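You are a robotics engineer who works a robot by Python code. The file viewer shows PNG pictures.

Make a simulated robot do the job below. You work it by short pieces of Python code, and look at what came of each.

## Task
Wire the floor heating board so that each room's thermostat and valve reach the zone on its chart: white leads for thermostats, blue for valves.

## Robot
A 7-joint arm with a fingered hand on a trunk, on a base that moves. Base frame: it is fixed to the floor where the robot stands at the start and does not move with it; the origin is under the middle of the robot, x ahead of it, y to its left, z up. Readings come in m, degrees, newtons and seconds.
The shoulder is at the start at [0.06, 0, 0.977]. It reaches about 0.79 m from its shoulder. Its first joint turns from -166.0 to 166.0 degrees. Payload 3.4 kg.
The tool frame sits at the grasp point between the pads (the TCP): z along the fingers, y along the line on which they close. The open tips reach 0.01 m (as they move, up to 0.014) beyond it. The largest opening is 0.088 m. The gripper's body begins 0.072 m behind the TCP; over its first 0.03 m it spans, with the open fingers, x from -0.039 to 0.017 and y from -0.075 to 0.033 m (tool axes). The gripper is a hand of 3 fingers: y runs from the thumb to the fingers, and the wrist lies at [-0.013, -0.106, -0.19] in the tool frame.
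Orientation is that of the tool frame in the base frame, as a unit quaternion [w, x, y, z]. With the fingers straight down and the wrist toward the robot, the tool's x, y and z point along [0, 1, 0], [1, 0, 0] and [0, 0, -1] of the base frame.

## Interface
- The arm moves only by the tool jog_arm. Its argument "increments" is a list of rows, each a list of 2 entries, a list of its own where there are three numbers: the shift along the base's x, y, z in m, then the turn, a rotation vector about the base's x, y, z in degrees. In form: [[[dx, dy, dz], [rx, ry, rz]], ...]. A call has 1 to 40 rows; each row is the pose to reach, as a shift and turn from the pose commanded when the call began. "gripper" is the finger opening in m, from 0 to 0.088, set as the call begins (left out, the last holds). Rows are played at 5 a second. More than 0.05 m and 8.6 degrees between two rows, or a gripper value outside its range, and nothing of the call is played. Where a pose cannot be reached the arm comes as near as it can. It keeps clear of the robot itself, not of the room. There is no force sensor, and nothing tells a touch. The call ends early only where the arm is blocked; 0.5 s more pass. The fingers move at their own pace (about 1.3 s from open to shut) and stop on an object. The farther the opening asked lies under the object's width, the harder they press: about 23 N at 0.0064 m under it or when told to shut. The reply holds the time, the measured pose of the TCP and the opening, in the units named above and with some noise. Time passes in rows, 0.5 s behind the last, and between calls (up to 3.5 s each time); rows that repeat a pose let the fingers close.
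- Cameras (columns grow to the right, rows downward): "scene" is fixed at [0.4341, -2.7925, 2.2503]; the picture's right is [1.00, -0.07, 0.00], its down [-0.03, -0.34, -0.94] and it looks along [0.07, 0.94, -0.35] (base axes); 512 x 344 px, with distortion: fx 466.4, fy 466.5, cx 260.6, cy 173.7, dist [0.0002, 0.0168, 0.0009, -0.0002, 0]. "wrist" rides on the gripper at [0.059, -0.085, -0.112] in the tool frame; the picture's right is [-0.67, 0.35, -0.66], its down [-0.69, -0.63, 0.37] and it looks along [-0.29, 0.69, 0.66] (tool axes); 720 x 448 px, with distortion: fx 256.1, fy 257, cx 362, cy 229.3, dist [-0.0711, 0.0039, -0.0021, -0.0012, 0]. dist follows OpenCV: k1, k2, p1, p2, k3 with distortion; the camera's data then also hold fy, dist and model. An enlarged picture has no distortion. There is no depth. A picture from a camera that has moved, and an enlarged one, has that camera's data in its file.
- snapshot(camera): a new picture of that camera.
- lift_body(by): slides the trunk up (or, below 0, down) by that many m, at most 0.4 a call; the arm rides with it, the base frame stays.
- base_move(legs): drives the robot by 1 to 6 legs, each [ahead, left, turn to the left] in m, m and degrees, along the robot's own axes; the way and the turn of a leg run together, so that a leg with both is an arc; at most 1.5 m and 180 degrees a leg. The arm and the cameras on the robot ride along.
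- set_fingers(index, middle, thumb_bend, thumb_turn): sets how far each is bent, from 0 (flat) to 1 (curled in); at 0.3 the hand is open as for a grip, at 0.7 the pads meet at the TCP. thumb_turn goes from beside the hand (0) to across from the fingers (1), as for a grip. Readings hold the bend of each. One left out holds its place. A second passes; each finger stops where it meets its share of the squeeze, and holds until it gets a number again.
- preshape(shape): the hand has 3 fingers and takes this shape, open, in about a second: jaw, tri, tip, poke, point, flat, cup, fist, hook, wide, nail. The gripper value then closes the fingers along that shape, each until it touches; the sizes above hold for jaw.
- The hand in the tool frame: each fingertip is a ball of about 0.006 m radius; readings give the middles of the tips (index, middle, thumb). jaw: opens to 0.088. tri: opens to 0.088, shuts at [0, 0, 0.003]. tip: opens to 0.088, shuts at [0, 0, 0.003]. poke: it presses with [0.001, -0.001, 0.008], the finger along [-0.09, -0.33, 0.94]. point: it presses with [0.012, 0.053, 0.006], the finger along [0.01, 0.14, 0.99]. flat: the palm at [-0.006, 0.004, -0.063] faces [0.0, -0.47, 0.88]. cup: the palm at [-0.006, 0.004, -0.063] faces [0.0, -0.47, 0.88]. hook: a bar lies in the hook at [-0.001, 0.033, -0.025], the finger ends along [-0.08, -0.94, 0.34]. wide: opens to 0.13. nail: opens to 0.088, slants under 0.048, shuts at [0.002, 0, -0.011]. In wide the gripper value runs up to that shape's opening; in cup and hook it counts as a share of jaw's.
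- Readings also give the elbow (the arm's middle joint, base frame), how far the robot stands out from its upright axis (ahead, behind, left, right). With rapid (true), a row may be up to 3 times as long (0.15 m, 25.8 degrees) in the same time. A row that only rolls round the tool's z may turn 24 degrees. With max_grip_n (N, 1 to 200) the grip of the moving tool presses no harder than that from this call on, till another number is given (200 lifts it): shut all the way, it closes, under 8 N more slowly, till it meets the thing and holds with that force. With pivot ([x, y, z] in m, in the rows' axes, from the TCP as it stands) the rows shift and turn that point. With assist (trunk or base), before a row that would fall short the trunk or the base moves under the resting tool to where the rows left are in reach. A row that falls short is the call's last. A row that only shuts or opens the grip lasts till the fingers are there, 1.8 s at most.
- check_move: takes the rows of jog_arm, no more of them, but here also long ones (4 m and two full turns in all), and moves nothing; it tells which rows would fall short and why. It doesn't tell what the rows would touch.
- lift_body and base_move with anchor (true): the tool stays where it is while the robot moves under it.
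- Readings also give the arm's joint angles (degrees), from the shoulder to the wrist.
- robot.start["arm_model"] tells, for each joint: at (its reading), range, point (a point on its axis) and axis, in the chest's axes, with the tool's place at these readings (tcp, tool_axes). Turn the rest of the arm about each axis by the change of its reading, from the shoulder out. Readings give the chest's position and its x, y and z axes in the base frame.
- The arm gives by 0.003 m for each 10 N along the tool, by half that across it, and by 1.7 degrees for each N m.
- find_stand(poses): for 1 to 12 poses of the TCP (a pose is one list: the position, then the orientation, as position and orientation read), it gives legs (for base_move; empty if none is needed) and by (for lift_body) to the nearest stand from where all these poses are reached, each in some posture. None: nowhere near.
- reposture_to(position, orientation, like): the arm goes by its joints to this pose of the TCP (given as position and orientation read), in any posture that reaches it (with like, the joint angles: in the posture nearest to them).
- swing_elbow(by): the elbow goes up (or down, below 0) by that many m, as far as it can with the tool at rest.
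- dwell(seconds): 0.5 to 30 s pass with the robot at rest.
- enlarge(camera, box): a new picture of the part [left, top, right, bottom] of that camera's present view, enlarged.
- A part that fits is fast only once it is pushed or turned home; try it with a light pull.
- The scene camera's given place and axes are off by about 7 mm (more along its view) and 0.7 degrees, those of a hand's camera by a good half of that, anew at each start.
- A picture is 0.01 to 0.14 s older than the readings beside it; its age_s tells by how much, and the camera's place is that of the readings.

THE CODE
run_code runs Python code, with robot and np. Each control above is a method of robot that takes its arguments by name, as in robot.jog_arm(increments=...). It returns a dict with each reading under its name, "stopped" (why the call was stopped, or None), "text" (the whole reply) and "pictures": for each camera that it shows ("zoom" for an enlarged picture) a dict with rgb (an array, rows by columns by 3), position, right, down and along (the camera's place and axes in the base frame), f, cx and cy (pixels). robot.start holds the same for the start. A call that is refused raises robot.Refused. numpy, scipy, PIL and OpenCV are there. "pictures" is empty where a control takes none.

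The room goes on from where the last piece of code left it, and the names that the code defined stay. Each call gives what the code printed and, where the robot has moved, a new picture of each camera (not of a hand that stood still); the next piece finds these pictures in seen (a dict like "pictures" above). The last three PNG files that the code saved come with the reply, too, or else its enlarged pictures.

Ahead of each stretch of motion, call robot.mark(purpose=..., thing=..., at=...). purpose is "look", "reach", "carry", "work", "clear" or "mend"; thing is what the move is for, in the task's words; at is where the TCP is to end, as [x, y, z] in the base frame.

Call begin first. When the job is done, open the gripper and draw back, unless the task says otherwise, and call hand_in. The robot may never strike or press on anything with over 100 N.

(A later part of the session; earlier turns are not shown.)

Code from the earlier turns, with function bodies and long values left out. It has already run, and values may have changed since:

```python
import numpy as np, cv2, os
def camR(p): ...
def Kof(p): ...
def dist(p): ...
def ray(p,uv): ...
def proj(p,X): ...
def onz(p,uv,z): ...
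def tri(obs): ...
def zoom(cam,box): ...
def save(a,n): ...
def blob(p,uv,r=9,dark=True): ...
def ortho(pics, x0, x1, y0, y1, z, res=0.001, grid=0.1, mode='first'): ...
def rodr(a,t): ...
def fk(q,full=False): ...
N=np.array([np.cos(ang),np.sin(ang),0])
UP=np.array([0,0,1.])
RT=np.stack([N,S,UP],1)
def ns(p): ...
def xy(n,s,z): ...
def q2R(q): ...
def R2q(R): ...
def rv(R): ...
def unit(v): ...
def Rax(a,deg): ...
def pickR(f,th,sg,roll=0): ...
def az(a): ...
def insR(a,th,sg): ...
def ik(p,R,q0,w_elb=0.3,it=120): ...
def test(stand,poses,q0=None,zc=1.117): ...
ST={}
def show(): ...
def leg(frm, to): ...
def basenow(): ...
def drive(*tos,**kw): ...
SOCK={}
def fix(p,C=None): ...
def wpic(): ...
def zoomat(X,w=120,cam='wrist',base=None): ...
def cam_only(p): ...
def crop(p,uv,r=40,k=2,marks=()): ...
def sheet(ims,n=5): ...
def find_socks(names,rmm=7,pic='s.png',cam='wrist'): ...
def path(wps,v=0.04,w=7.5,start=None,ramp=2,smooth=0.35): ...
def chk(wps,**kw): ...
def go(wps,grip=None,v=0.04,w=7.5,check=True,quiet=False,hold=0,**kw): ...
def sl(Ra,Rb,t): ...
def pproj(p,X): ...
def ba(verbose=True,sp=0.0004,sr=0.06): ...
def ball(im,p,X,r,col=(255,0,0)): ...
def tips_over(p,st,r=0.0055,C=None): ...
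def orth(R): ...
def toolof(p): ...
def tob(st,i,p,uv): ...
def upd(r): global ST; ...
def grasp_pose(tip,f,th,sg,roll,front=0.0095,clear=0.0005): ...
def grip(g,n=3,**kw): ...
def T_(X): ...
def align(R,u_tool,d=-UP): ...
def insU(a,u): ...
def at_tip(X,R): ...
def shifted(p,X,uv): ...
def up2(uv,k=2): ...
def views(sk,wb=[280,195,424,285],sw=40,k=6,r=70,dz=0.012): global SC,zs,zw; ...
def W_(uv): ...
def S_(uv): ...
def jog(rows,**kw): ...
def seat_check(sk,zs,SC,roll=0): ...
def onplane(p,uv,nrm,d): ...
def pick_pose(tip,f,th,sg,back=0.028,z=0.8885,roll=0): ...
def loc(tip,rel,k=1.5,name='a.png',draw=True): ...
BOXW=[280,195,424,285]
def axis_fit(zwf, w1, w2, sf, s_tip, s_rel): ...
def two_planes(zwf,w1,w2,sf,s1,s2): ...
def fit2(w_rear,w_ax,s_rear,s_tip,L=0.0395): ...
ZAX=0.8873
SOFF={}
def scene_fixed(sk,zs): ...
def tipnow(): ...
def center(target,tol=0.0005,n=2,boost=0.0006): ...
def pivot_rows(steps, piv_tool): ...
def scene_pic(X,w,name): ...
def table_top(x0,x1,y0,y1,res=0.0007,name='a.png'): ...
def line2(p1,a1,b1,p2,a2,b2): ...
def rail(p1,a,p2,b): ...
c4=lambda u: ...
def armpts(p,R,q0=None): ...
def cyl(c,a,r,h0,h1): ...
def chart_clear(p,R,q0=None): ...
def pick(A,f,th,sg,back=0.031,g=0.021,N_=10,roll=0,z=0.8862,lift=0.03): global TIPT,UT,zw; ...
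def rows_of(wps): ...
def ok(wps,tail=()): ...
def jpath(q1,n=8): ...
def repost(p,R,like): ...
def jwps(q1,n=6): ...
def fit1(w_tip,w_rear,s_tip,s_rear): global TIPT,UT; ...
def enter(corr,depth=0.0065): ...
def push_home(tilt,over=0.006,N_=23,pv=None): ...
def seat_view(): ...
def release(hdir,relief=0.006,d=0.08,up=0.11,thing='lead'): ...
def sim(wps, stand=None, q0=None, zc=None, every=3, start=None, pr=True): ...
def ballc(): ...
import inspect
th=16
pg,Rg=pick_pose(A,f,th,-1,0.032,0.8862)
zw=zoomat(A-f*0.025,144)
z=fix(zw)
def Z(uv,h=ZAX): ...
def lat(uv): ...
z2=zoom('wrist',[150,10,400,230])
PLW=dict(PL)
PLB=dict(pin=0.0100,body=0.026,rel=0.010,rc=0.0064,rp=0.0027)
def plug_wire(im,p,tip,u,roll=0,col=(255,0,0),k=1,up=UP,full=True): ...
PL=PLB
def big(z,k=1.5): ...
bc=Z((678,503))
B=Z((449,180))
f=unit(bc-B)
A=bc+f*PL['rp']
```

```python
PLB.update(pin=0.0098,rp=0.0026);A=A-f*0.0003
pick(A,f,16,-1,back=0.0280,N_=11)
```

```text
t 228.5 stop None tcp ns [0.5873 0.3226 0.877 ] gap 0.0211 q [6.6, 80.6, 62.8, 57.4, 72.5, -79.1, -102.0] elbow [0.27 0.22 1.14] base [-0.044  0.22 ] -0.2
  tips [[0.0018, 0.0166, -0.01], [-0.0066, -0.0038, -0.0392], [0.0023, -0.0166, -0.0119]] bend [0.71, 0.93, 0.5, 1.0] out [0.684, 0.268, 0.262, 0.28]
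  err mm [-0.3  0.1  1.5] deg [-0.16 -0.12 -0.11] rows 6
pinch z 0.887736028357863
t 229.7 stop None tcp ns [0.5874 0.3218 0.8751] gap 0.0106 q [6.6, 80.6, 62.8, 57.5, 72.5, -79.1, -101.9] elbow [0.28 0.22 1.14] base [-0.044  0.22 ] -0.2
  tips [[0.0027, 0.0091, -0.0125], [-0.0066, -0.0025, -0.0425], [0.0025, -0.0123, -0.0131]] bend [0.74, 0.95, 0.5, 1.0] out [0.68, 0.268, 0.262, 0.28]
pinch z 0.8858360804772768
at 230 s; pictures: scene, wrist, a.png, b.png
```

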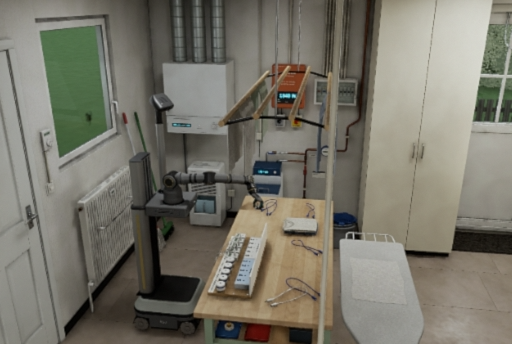

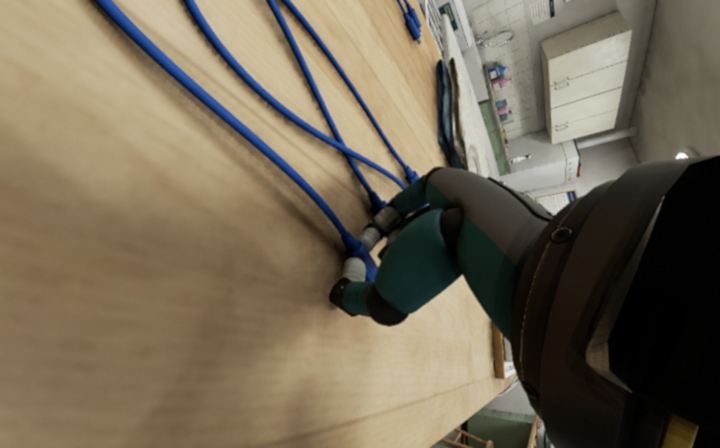

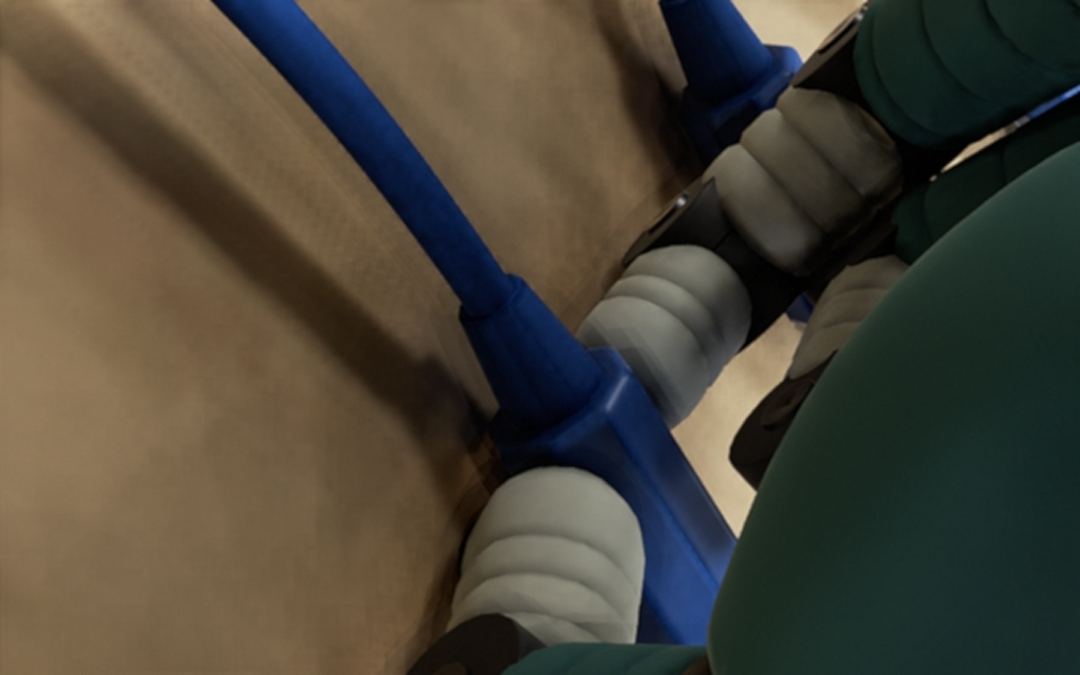

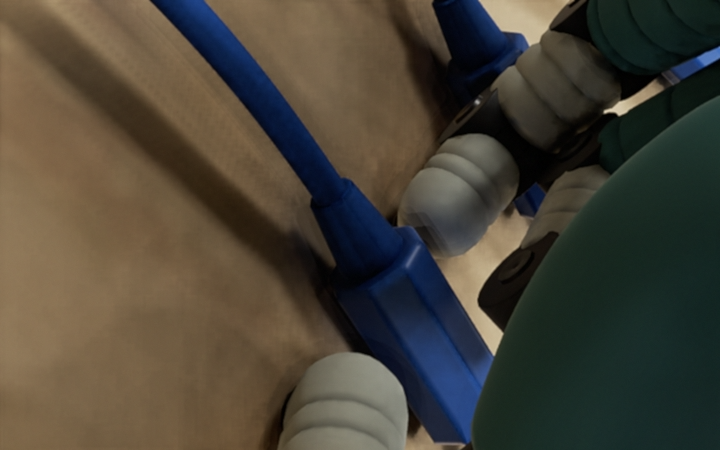

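```python
Rg=ST['R'].copy();pg=ST['p'].copy()
Rl=align(insR(-15,0,-1),unit([-0.82,0.55,-0.12]))
for t in np.linspace(0,1,6): print(t,(sl(Rg,Rl,t).T@-UP).round(2))
w=[(pg+[0,0,0.035],sl(Rg,Rl,0.05)),(xy(0.60,0.36,1.04),sl(Rg,Rl,0.6)),(xy(0.58,0.35,1.2),Rl),(xy(0.50,0.28,1.38),Rl)]
sim(w);print(ok(w),len(path(w)))
```

```text
0.0 [ 0.28 -0.    0.96]
0.2 [-0.13 -0.04  0.99]
0.4 [-0.52  0.02  0.85]
0.6000000000000001 [-0.8   0.16  0.58]
0.8 [-0.91  0.35  0.23]
1.0 [-0.82  0.55 -0.12]
0 [   8.   79.   64.   60.   73.  -79. -100.] err 0.000 elb [0.28 0.21 1.15] wr [0.51 0.4  1.07]
3 [ 19.  71.  71.  75.  73. -77. -82.] err 0.000 elb [0.26 0.17 1.19] wr [0.49 0.38 1.13]
6 [ 26.  68.  75.  85.  69. -72. -59.] err 0.000 elb [0.25 0.14 1.2 ] wr [0.46 0.37 1.15]
9 [ 30.  68.  78.  93.  61. -69. -33.] err 0.000 elb [0.24 0.12 1.2 ] wr [0.43 0.37 1.15]
12 [ 33.  68.  82.  99.  51. -71.  -8.] err 0.000 elb [0.24 0.11 1.21] wr [0.41 0.37 1.16]
15 [ 35.  67.  87. 103.  43. -77.  13.] err 0.000 elb [0.23 0.11 1.21] wr [0.39 0.38 1.18]
18 [ 34.  66.  93. 103.  38. -86.  30.] err 0.000 elb [0.23 0.12 1.22] wr [0.37 0.4  1.22]
21 [ 41.  60. 107. 104.  47. -89.  24.] err 0.000 elb [0.2  0.1  1.25] wr [0.34 0.37 1.31]
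24 [ 51.  57. 123. 102.  56. -92.  13.] err 0.000 elb [0.17 0.08 1.27] wr [0.29 0.33 1.39]
25 [ 52.  56. 125. 102.  57. -92.  11.] err 0.000 elb [0.17 0.07 1.27] wr [0.29 0.33 1.41]
(True, 'every row is in reach') 26
at 230 s; pictures: scene, wrist
```

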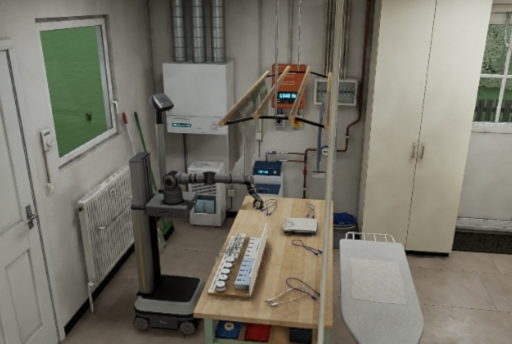

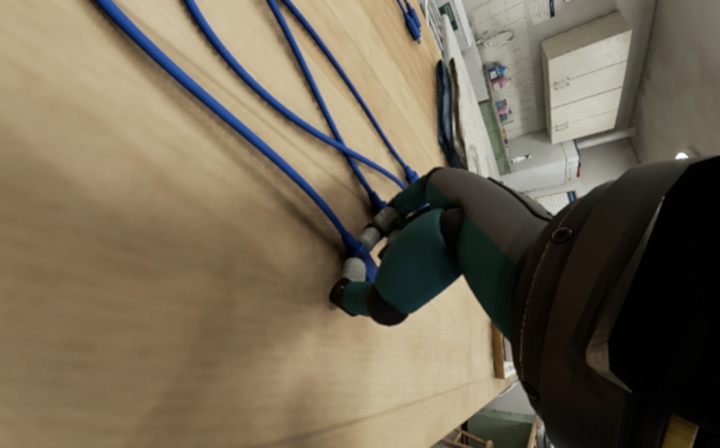

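```python
Rl=align(insR(-25,0,-1),unit([-0.82,0.55,-0.12]))
w=[(pg+[0,0,0.035],sl(Rg,Rl,0.05)),(xy(0.615,0.42,1.02),sl(Rg,Rl,0.65)),(xy(0.61,0.45,1.14),Rl),(xy(0.57,0.40,1.28),Rl),(xy(0.50,0.30,1.38),Rl)]
sim(w);print(ok(w),len(path(w)))
```

```text
0 [   8.   79.   64.   60.   73.  -79. -100.] err 0.000 elb [0.28 0.21 1.15] wr [0.51 0.4  1.08]
3 [ 19.  72.  71.  73.  74. -76. -83.] err 0.000 elb [0.26 0.17 1.18] wr [0.49 0.38 1.13]
6 [ 24.  71.  75.  81.  70. -69. -61.] err 0.000 elb [0.26 0.15 1.19] wr [0.47 0.37 1.14]
9 [ 24.  72.  77.  86.  60. -65. -35.] err 0.000 elb [0.26 0.15 1.18] wr [0.45 0.39 1.14]
12 [ 24.  74.  79.  91.  48. -66.  -8.] err 0.000 elb [0.26 0.15 1.18] wr [0.43 0.41 1.13]
15 [ 22.  75.  83.  93.  36. -72.  16.] err 0.000 elb [0.26 0.16 1.18] wr [0.4  0.43 1.14]
18 [ 17.  75.  87.  90.  28. -80.  33.] err 0.000 elb [0.27 0.18 1.18] wr [0.39 0.46 1.17]
21 [ 26.  66. 100.  95.  40. -82.  23.] err 0.000 elb [0.24 0.14 1.22] wr [0.37 0.43 1.28]
24 [ 40.  61. 117. 100.  51. -85.  12.] err 0.000 elb [0.2  0.1  1.25] wr [0.32 0.37 1.36]
27 [ 51.  63. 129. 104.  57. -87.   5.] err 0.000 elb [0.17 0.06 1.25] wr [0.28 0.31 1.41]
(True, 'every row is in reach') 28
at 230 s; pictures: scene, wrist
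```

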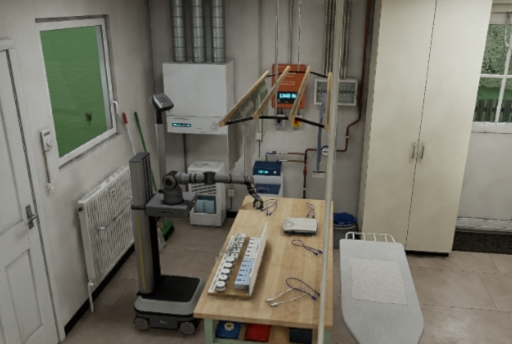

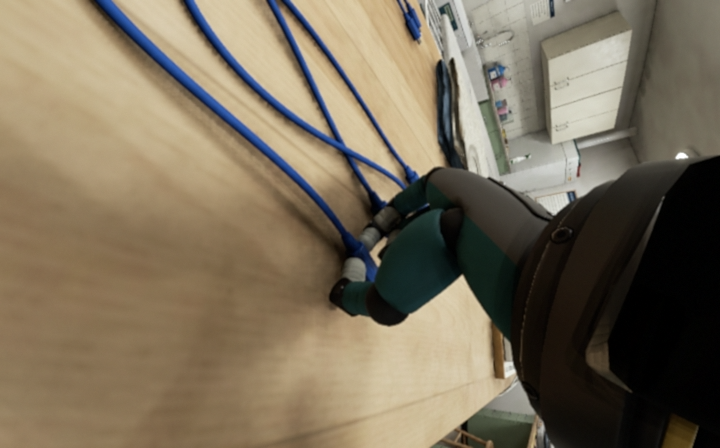

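```python
sk=SOCK['V5']
robot.mark(purpose='carry',thing='blue lead to the HALL valve',at=(sk+[0,0,0.03]).tolist())
go(w)
zw=zoom('wrist',BOXW);save(big(zw),'a.png');scene_pic(xy(0.55,0.3,1.15),130,'b.png')
```

```text
t 235.9 stop None tcp ns [0.4977 0.2988 1.3808] gap 0.0076 q [50.7, 63.5, 129.6, 103.8, 56.2, -87.5, 3.8] elbow [0.18 0.06 1.25] base [-0.044  0.22 ] -0.2
  tips [[0.0034, 0.0084, -0.011], [-0.0068, -0.002, -0.0478], [0.0021, -0.0132, -0.0108]] bend [0.74, 1.0, 0.5, 1.0] out [0.55, 0.268, 0.262, 0.28]
  err mm [-2.3 -1.2  0.8] deg [-0.09 -0.16  0.27] rows 28
at 236 s; pictures: scene, wrist, a.png, b.png
```

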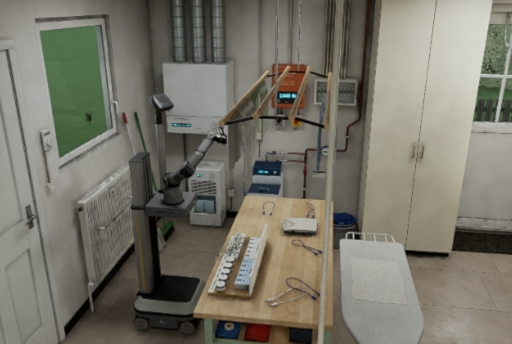

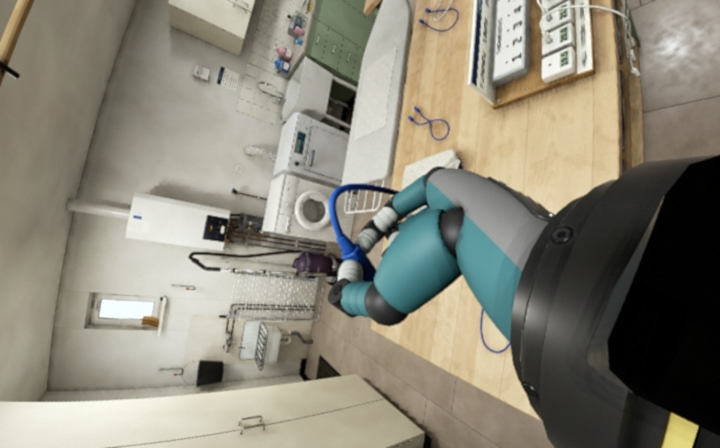

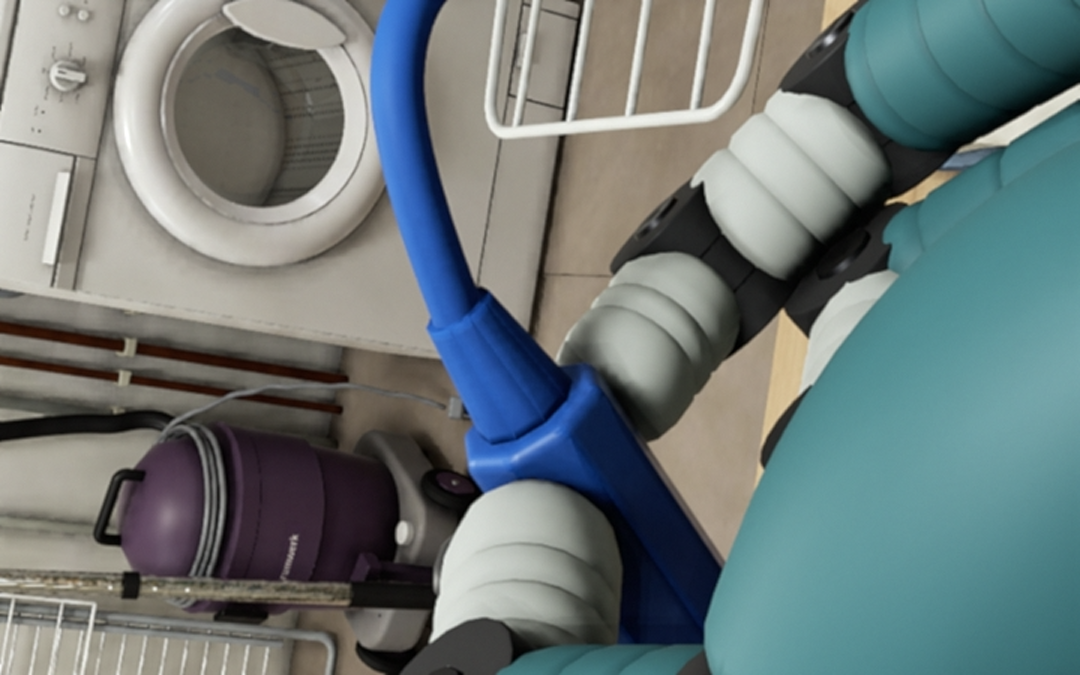

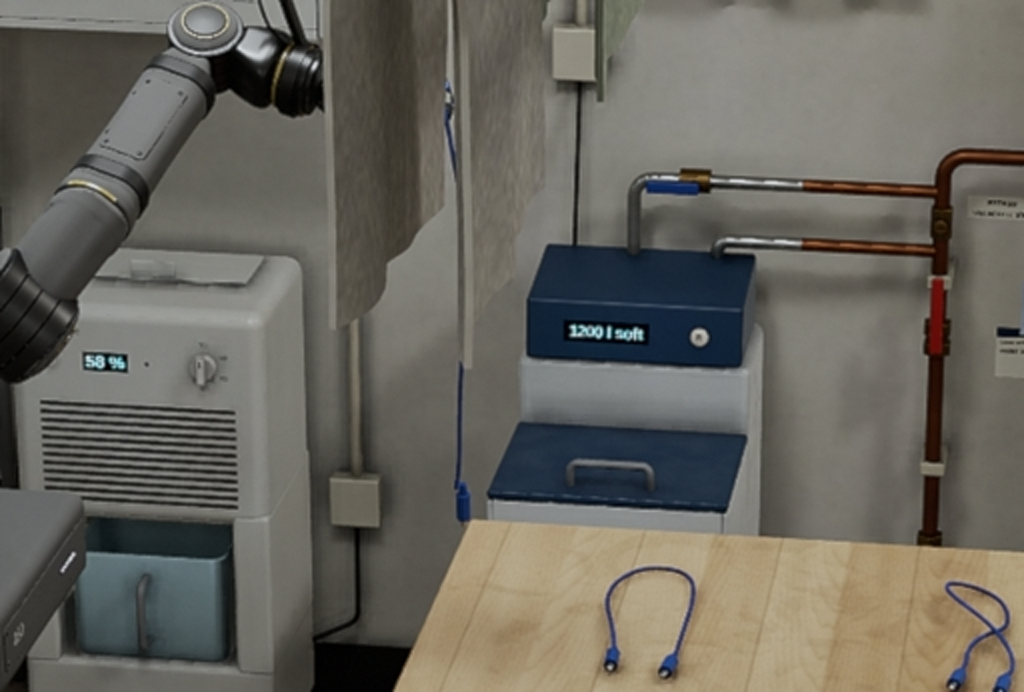

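```python
UT=unit([-np.cos(np.radians(11)),0,np.sin(np.radians(11))]);TIPT=np.array([0.0027,-0.0024,-0.011])+UT*0.029
for st in [(-0.15,-0.58,0),(-0.15,-0.66,0)]:
  for h in (5,):
    Ri=insU(h,UT);ph=at_tip(sk+[0,0,0.012],Ri)
    w=[(xy(0.40,-0.62,1.22),sl(ST['R'],Ri,0.2)),(xy(0.43,-0.67,1.08),sl(ST['R'],Ri,0.55)),(ph+xy(-0.02,0,0.035),sl(ST['R'],Ri,0.95)),(ph,Ri)]
    print(st,h,ns(ph));sim(w,stand=st,every=4)
```

```text
(-0.15, -0.58, 0) 5 [ 0.5572 -0.6944  0.9741]
0 [ 53.  65. 130. 106.  56. -87.   4.] err 0.000 elb [ 0.07 -0.74  1.24] wr [ 0.18 -0.5   1.4 ]
4 [ 70.  80. 122. 125.  47. -82.   4.] err 0.000 elb [ 0.02 -0.81  1.18] wr [ 0.18 -0.57  1.3 ]
8 [ 77.  86.  98. 131.  24. -78.   9.] err 0.000 elb [ 0.   -0.83  1.14] wr [ 0.21 -0.59  1.16]
12 [ 56.  87.  79. 102.  10. -81.   9.] err 0.000 elb [ 0.08 -0.78  1.12] wr [ 0.32 -0.59  1.06]
15 [ 42.  93.  73.  80.   6. -79.  10.] err 0.000 elb [ 0.13 -0.73  1.09] wr [ 0.38 -0.57  1.  ]
(-0.15, -0.66, 0) 5 [ 0.5572 -0.6944  0.9741]
0 [ 52.  65. 129. 106.  55. -88.   5.] err 0.000 elb [ 0.07 -0.82  1.24] wr [ 0.18 -0.57  1.4 ]
4 [ 61.  73. 115. 126.  43. -87.  15.] err 0.000 elb [ 0.06 -0.86  1.2 ] wr [ 0.19 -0.58  1.27]
8 [ 60.  75.  88. 127.  25. -89.  23.] err 0.000 elb [ 0.07 -0.86  1.18] wr [ 0.22 -0.59  1.13]
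12 [ 34.  81.  68.  87.  19. -87.  16.] err 0.000 elb [ 0.14 -0.78  1.14] wr [ 0.36 -0.58  1.03]
14 [ 28.  86.  65.  77.  17. -85.  16.] err 0.000 elb [ 0.16 -0.76  1.12] wr [ 0.38 -0.57  1.  ]
at 236 s; pictures: none, as the robot has not moved
```

```python
drive((-0.15,-0.64,0))
Ri=insU(8,UT);ph=at_tip(sk+[0,0,0.010],Ri)
w=[(xy(0.39,-0.64,1.22),sl(ST['R'],Ri,0.2)),(xy(0.43,-0.68,1.08),sl(ST['R'],Ri,0.55)),(ph+xy(-0.015,0,0.035),sl(ST['R'],Ri,0.95)),(ph,Ri)]
go(w)
views(sk,dz=0.022,r=90,k=5)
```

```text
t 244.6 stop None tcp ns [ 0.3915 -0.5515  1.3825] gap 0.0071 q [50.6, 63.4, 129.6, 103.7, 56.2, -87.5, 3.8] elbow [ 0.07 -0.79  1.25] base [-0.152 -0.634] 0.0
  tips [[0.0026, 0.0093, -0.0098], [-0.0068, -0.002, -0.0478], [0.0017, -0.0124, -0.0114]] bend [0.74, 1.0, 0.5, 1.0] out [0.551, 0.275, 0.277, 0.275]
t 248.2 stop None tcp ns [ 0.5576 -0.6956  0.9708] gap 0.0067 q [30.2, 89.5, 68.1, 74.4, 14.5, -85.2, 13.7] elbow [ 0.15 -0.74  1.1 ] base [-0.152 -0.634] 0.0
  tips [[0.0033, 0.0082, -0.0102], [-0.0075, -0.0018, -0.0485], [0.0017, -0.0124, -0.0114]] bend [0.74, 1.0, 0.5, 1.0] out [0.71, 0.275, 0.277, 0.275]
  err mm [ 0.6 -0.6 -1.3] deg [0.03 0.12 0.06] rows 15
sock in wrist pic [818.2427 779.0347] in scene pic [457.2422 695.3204]
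at 248 s; pictures: scene, wrist, a.png, b.png
```

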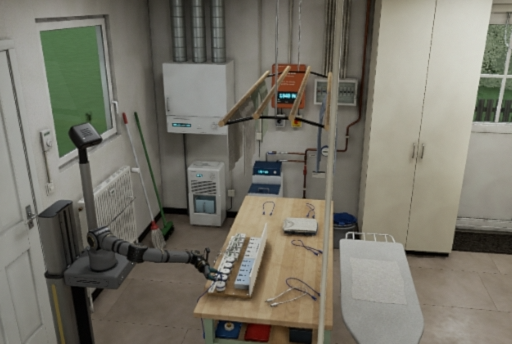

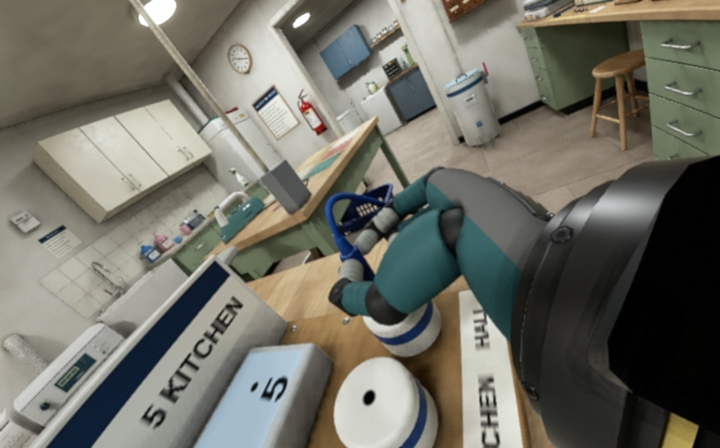

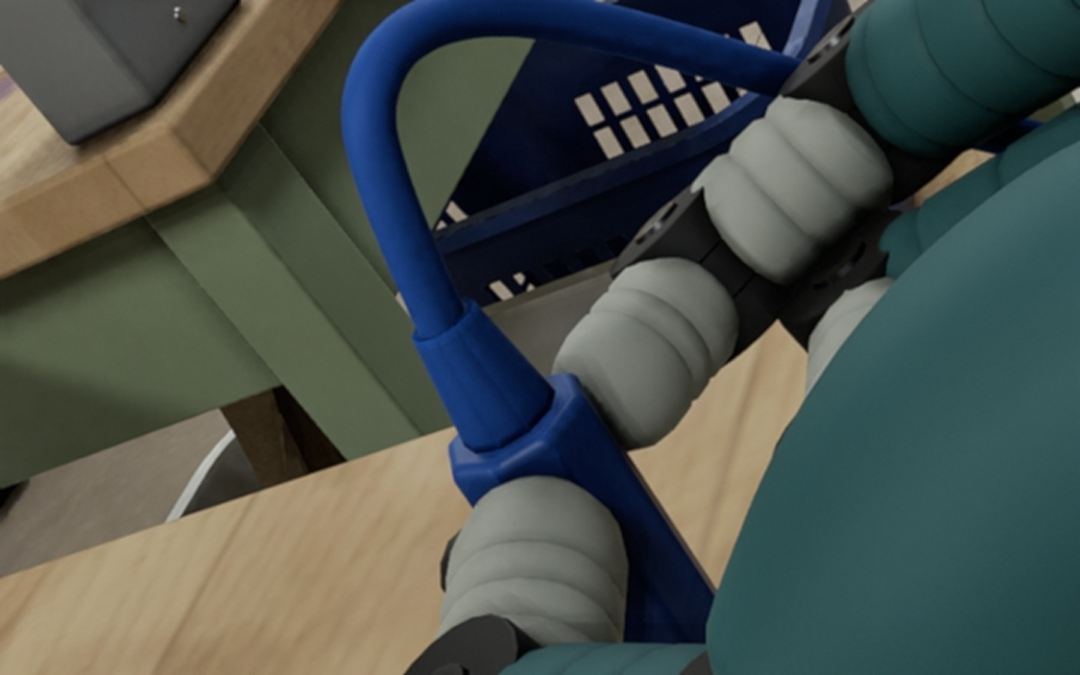

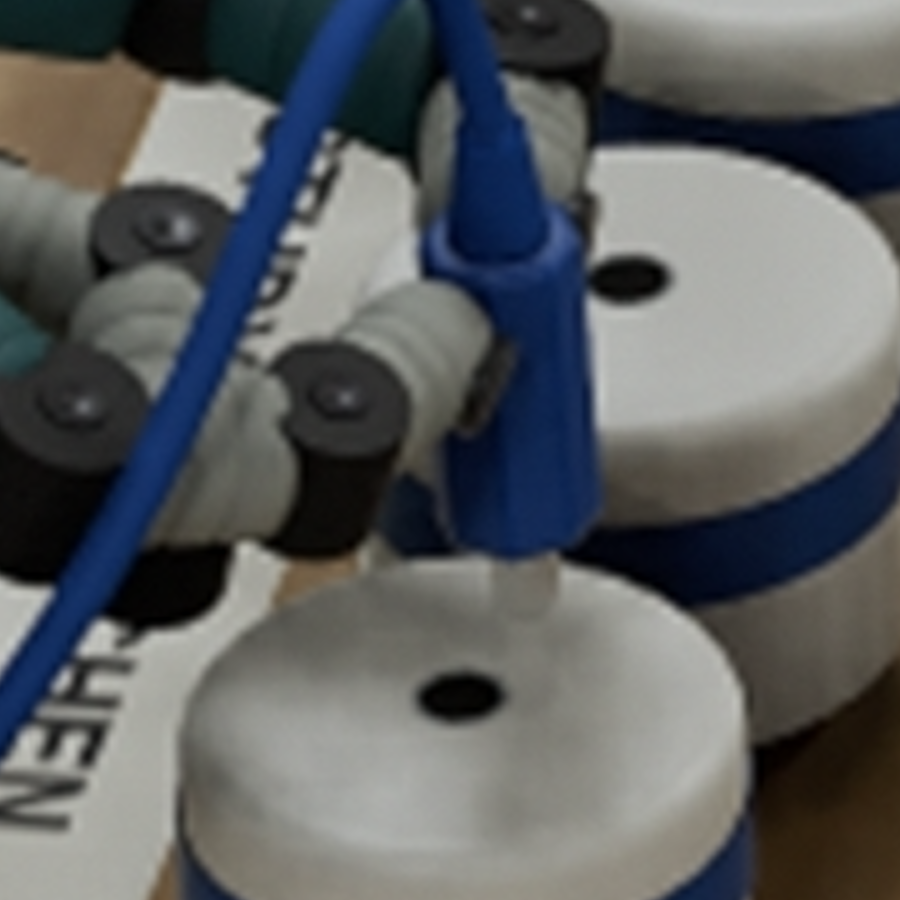

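```python
from scipy.optimize import least_squares
def scene_cam(hole=None):
    p=fix(zs)
    if hole is None: return scene_fixed(sk,zs)
    return shifted(p,sk,np.array(S_(hole)))[0]
def scene_crop_cam(sf):
    c,r,k=SC;q=dict(sf);q['f']=sf['f']*k;q['fy']=sf.get('fy',sf['f'])*k;q['cx']=(sf['cx']-c[0]+r)*k;q['cy']=(sf['cy']-c[1]+r)*k;return q
def fitp(wp,sp,wsil=(),ssil=(),hole=None,roll=0,setit=True):
    # wp,sp: {feature: pixel}; features lie on the axis
    global TIPT,UT,SF
    D=dict(tip=0,ball=PL['rp'],front=PL['pin'],rear=PL['pin']+PL['body'],rel=PL['pin']+PL['body']+PL['rel'])
    ST['p'],ST['R']=toolof(zw);zwf=fix(zw);sf=SF=scene_cam(hole)
    obs=[(ray(zwf,W_(uv)),D[k_],0.00012) for k_,uv in wp.items()]+[(ray(sf,S_(uv)),D[k_],0.0002) for k_,uv in sp.items()]
    sil=[([ray(zwf,W_(a)) for a in L],0.00008) for L in wsil]+[([ray(sf,S_(a)) for a in L],0.00015) for L in ssil]
    def res(x):
        T=x[:3];u=unit(x[3:6]);out=[(np.linalg.norm(x[3:6])-1)*100]
        for (o,d),dd,sg in obs:
            v=T-u*dd-o;v=v-d*(v@d);al=unit(u-d*(u@d));out+=[(v@al)/(sg*2.5),(v@np.cross(al,d))/sg]
        for L,sg in sil:
            rr=[abs((T-o)@unit(np.cross(d,u))) for o,d in L];out+=[(a-np.mean(rr))/sg for a in rr]+[(np.mean(rr)-0.00615)/0.0003]
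        return np.array(out)
    r=least_squares(res,np.r_[tipnow(),ST['R']@UT],x_scale=[1e-3]*3+[0.03]*3);T=r.x[:3];u=unit(r.x[3:6]);cov=np.linalg.inv(r.jac.T@r.jac)
    ut=ST['R'].T@u;print('res',res(r.x).round(1));print('u ns',ns(u),'u tool',ut,'th',np.degrees(np.arctan2(ut[2],abs(ut[0]))).round(1),'tip tool',T_(T),'tip-sock',(ns(T-sk)*1000).round(1),'sd',(np.sqrt(np.diag(RT.T@cov[:3,:3]@RT))*1e3).round(2))
    if setit: UT=ut;TIPT=ST['R'].T@(T-ST['p'])
    save(plug_wire(big(zw),zwf,T,u,roll,k=1.5),'a.png');save(plug_wire(crop(zs,*SC),scene_crop_cam(sf),T,u,roll),'b.png');return T,u
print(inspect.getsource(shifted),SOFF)
T,u=fitp(dict(rel=(444,320),rear=(510,419)),dict(rel=(490,122),rear=(499,235),tip=(526,622)),wsil=[[(582,385),(712,592)]],ssil=[[(584,260),(601,500)]],hole=(460,696))
```

```text
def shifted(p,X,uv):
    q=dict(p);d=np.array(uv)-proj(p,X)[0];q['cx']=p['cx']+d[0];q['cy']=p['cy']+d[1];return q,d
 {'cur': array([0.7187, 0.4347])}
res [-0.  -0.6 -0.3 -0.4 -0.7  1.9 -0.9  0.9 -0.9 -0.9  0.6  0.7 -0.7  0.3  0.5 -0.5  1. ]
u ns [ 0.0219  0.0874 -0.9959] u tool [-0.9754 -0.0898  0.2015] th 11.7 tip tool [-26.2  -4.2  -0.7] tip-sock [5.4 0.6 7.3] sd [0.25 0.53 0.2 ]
at 248 s; pictures: a.png, b.png
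```

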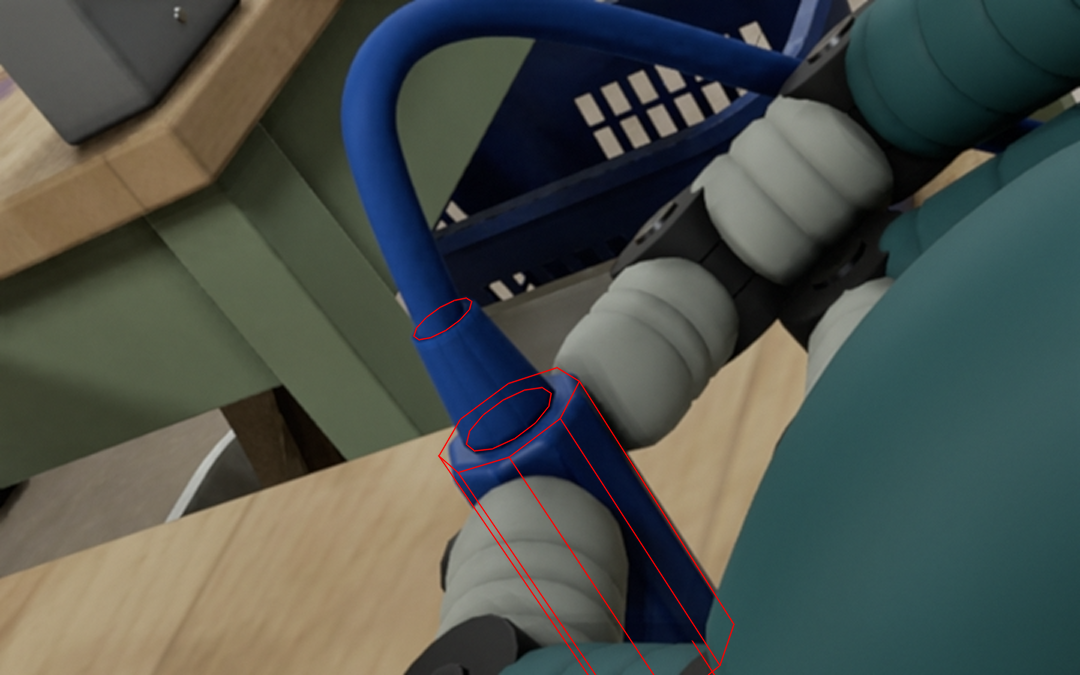

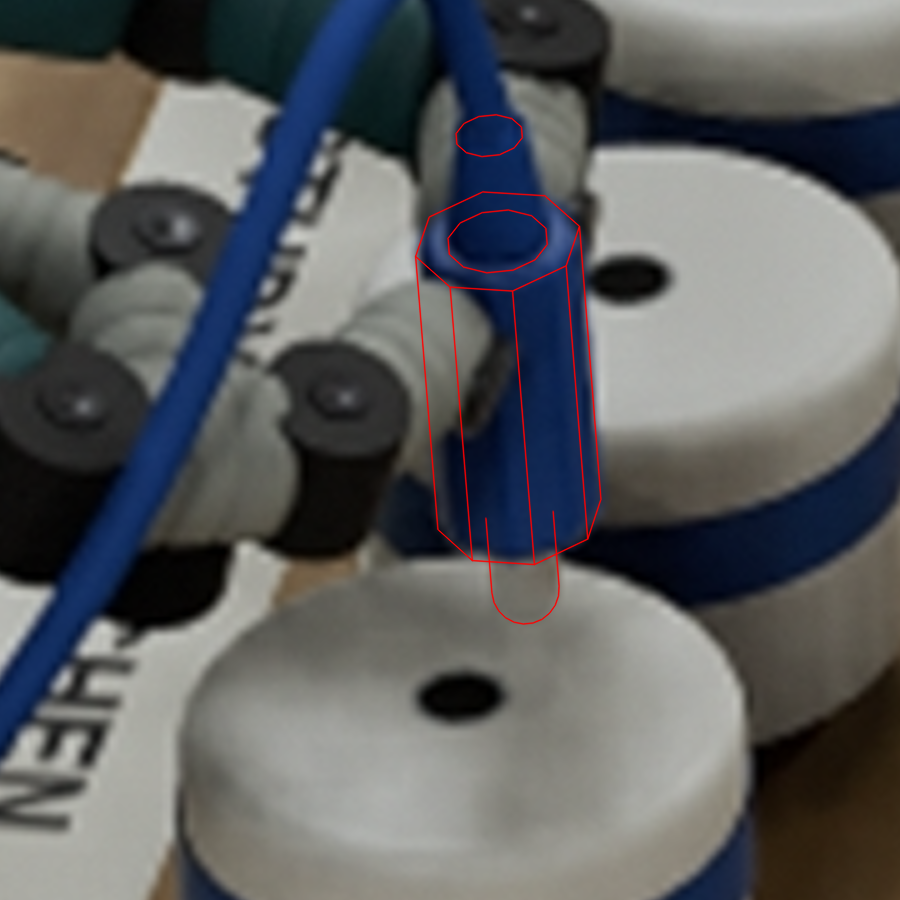

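```python
T,u=fitp(dict(rel=(444,320),rear=(510,419)),dict(rel=(490,127),rear=(499,235),ball=(525,591)),wsil=[[(582,385),(712,592)]],ssil=[[(584,260),(601,500)]],hole=(460,696))
SOFF['V5']=(460-457.24,696-695.3)
robot.mark(purpose='work',thing='blue plug into the HALL valve',at=(sk+[0,0,0.02]).tolist())
Ri=align(ST['R'],UT);go([(at_tip(sk+[0,0,0.0055],Ri),Ri),(at_tip(sk+[0,0,0.003],Ri),Ri)],v=0.006,w=4)
print('tip-sock',(ns(tipnow()-sk)*1e3).round(1))
def overlay(hole=None,roll=0):
    views(sk,dz=0.022,r=90,k=5);ST['p'],ST['R']=toolof(zw);T=tipnow();u=ST['R']@UT;sf=scene_cam(hole)
    print('tip-sock',(ns(T-sk)*1e3).round(1),'u',ns(u))
    save(plug_wire(big(zw),fix(zw),T,u,roll,k=1.5),'a.png');im=crop(zs,*SC)
    save(np.hstack([im[:,200:750],plug_wire(im.copy(),scene_crop_cam(sf),T,u,roll)[:,200:750]]),'b.png')
overlay((460,696))
```

```text
res [-0.  -0.6 -0.2 -0.4 -0.8  1.4 -0.7  0.9 -0.8 -0.4  0.2  0.4 -0.4  0.4  0.5 -0.5  0.9]
u ns [ 0.021   0.0921 -0.9955] u tool [-0.9753 -0.0943  0.1999] th 11.6 tip tool [-26.2  -4.3  -0.7] tip-sock [5.4 0.7 7.3] sd [0.26 0.55 0.2 ]
t 249.4 stop None tcp ns [ 0.5527 -0.6927  0.9679] gap 0.0069 q [29.7, 89.7, 66.5, 75.0, 12.4, -87.4, 11.2] elbow [ 0.15 -0.74  1.1 ] base [-0.152 -0.634] 0.0
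  tips [[0.0033, 0.0082, -0.0102], [-0.0062, -0.0018, -0.048], [0.0017, -0.0124, -0.0114]] bend [0.74, 1.0, 0.5, 1.0] out [0.706, 0.275, 0.277, 0.275]
  err mm [-0.1  1.1  1.2] deg [0.34 0.04 0.09] rows 4
tip-sock [-0.2  1.2  4.2]
sock in wrist pic [744.8153 767.0273] in scene pic [457.2422 695.3204]
tip-sock [-0.2  1.2  4.2] u [-0.0019  0.0057 -1.    ]
at 250 s; pictures: scene, wrist, a.png, b.png
```

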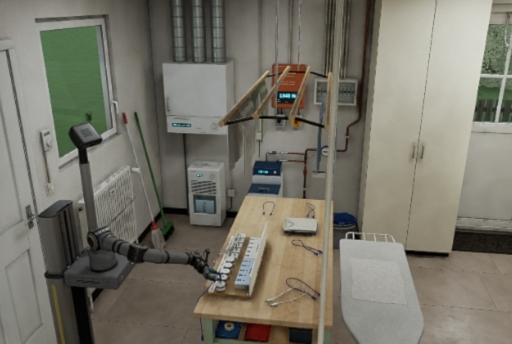

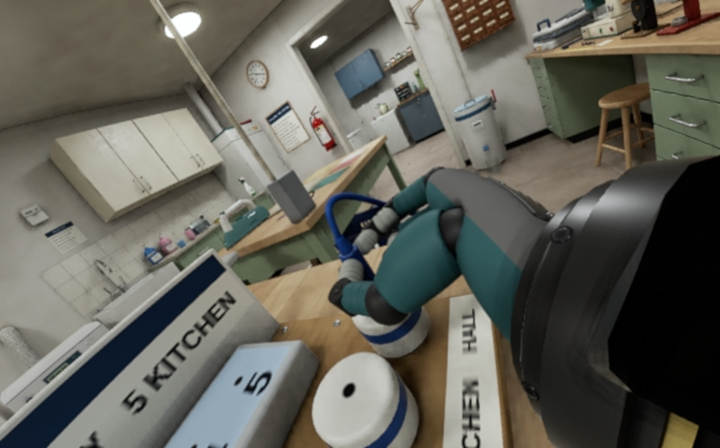

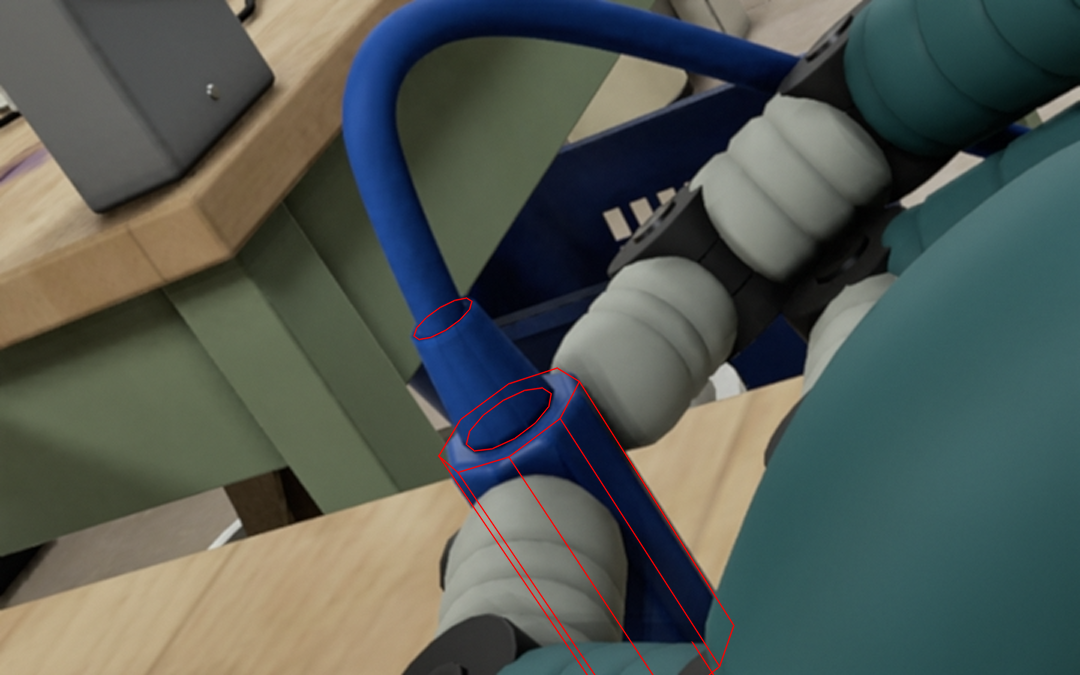

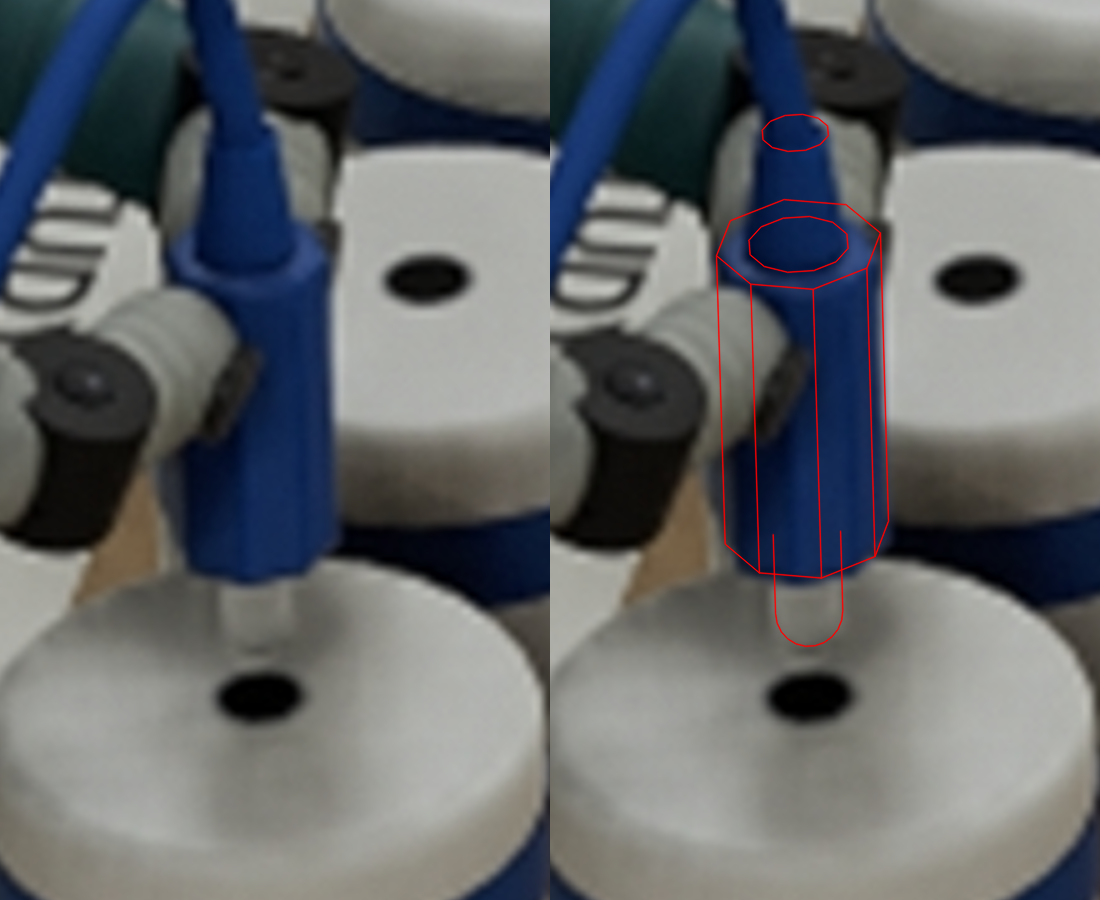

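```python
short=enter((0.3,-0.9),0.005)
overlay((460,696))
```

```text
entered: short by mm 0.3 tip-sock [-0.1 -1.7 -4.7]
sock in wrist pic [688.2022 717.9029] in scene pic [457.2422 695.3204]
tip-sock [-0.1 -1.8 -4.7] u [ 0.0001  0.0039 -1.    ]
at 254 s; pictures: scene, wrist, a.png, b.png
```

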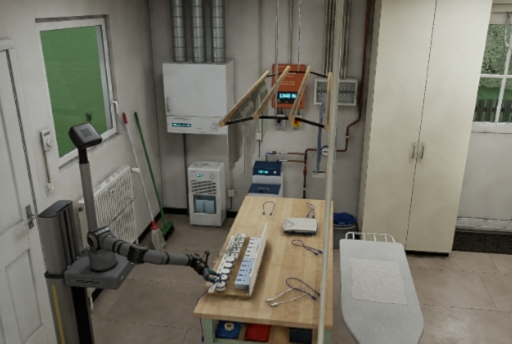

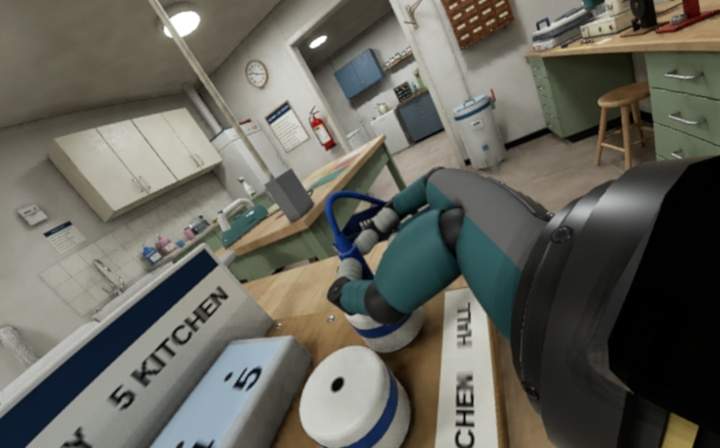

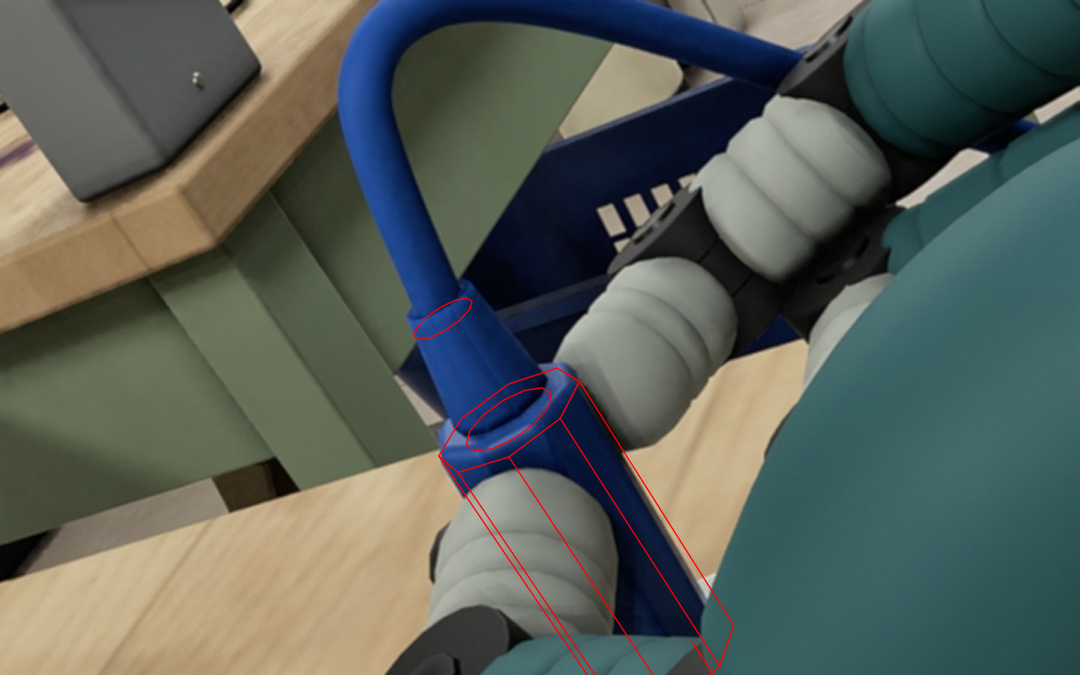

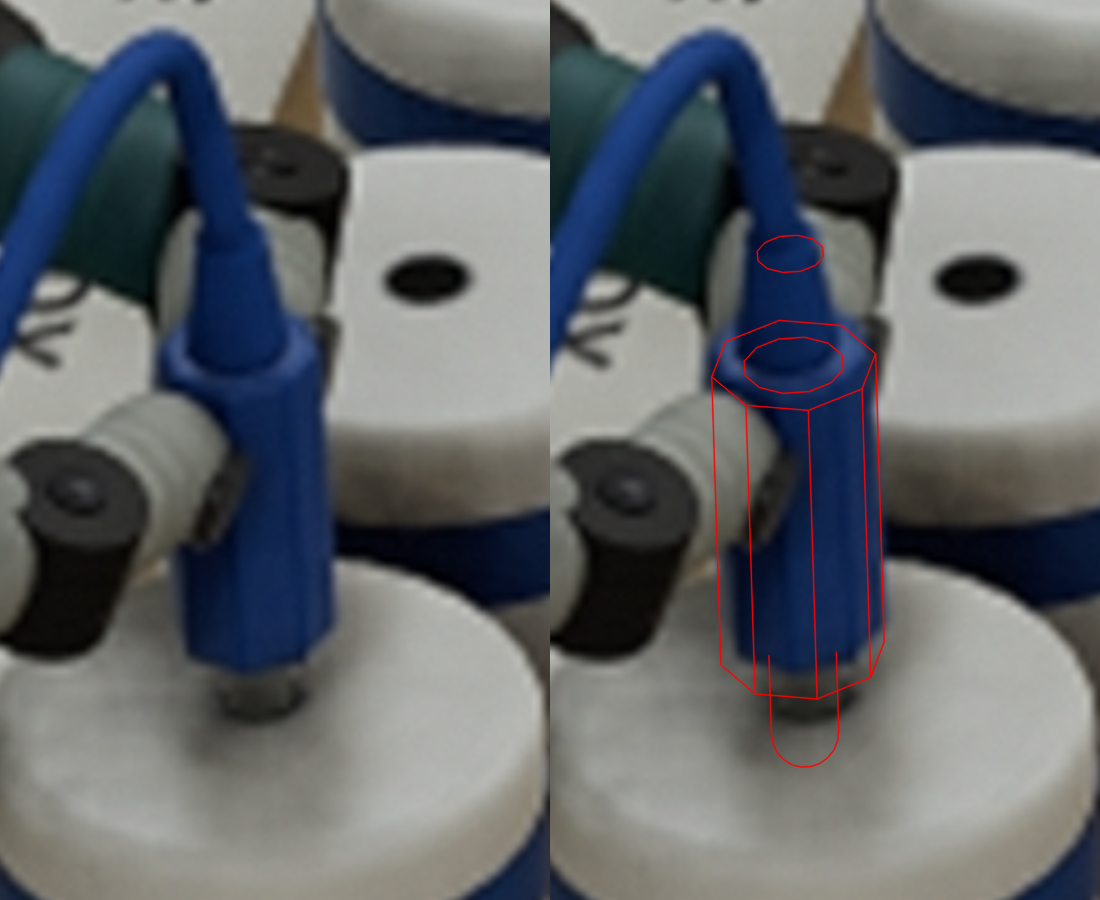

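```python
p1=ST['p'].copy();c=xy(0.0006,0.0013,0)
jog([c*0.7+[0,0,-0.002],c+[0,0,-0.006],c+[0,0,-0.010],c+[0,0,-0.0135]],gripper=0.0,max_grip_n=23)
print((ns(ST['p']-p1)*1e3).round(1))
def seat_view(hole=None,roll=0):
    views(sk,dz=0.022,r=90,k=5);sf=scene_cam(hole);T=sk-[0,0,PL['pin']];im=crop(zs,*SC)
    save(np.hstack([im[:,200:750],plug_wire(im.copy(),scene_crop_cam(sf),T,-UP,roll)[:,200:750]]),'b.png')
    save(plug_wire(big(zw),fix(zw),T,-UP,roll,k=1.5),'a.png')
seat_view((460,696),20)
```

```text
t 259.2 stop None tcp ns [ 0.552  -0.6944  0.9496] gap 0.0043 q [28.4, 91.8, 64.9, 72.4, 11.3, -86.8, 13.2] elbow [ 0.15 -0.73  1.09] base [-0.152 -0.634] 0.0
  tips [[0.0025, 0.0074, -0.0114], [-0.0067, -0.0022, -0.0489], [0.0059, -0.0114, -0.0115]] bend [0.75, 1.0, 0.5, 1.0] out [0.706, 0.275, 0.277, 0.275]
[-0.7  1.3 -9.4]
sock in wrist pic [631.6257 626.9551] in scene pic [457.2422 695.3204]
at 259 s; pictures: scene, wrist, b.png, a.png
```

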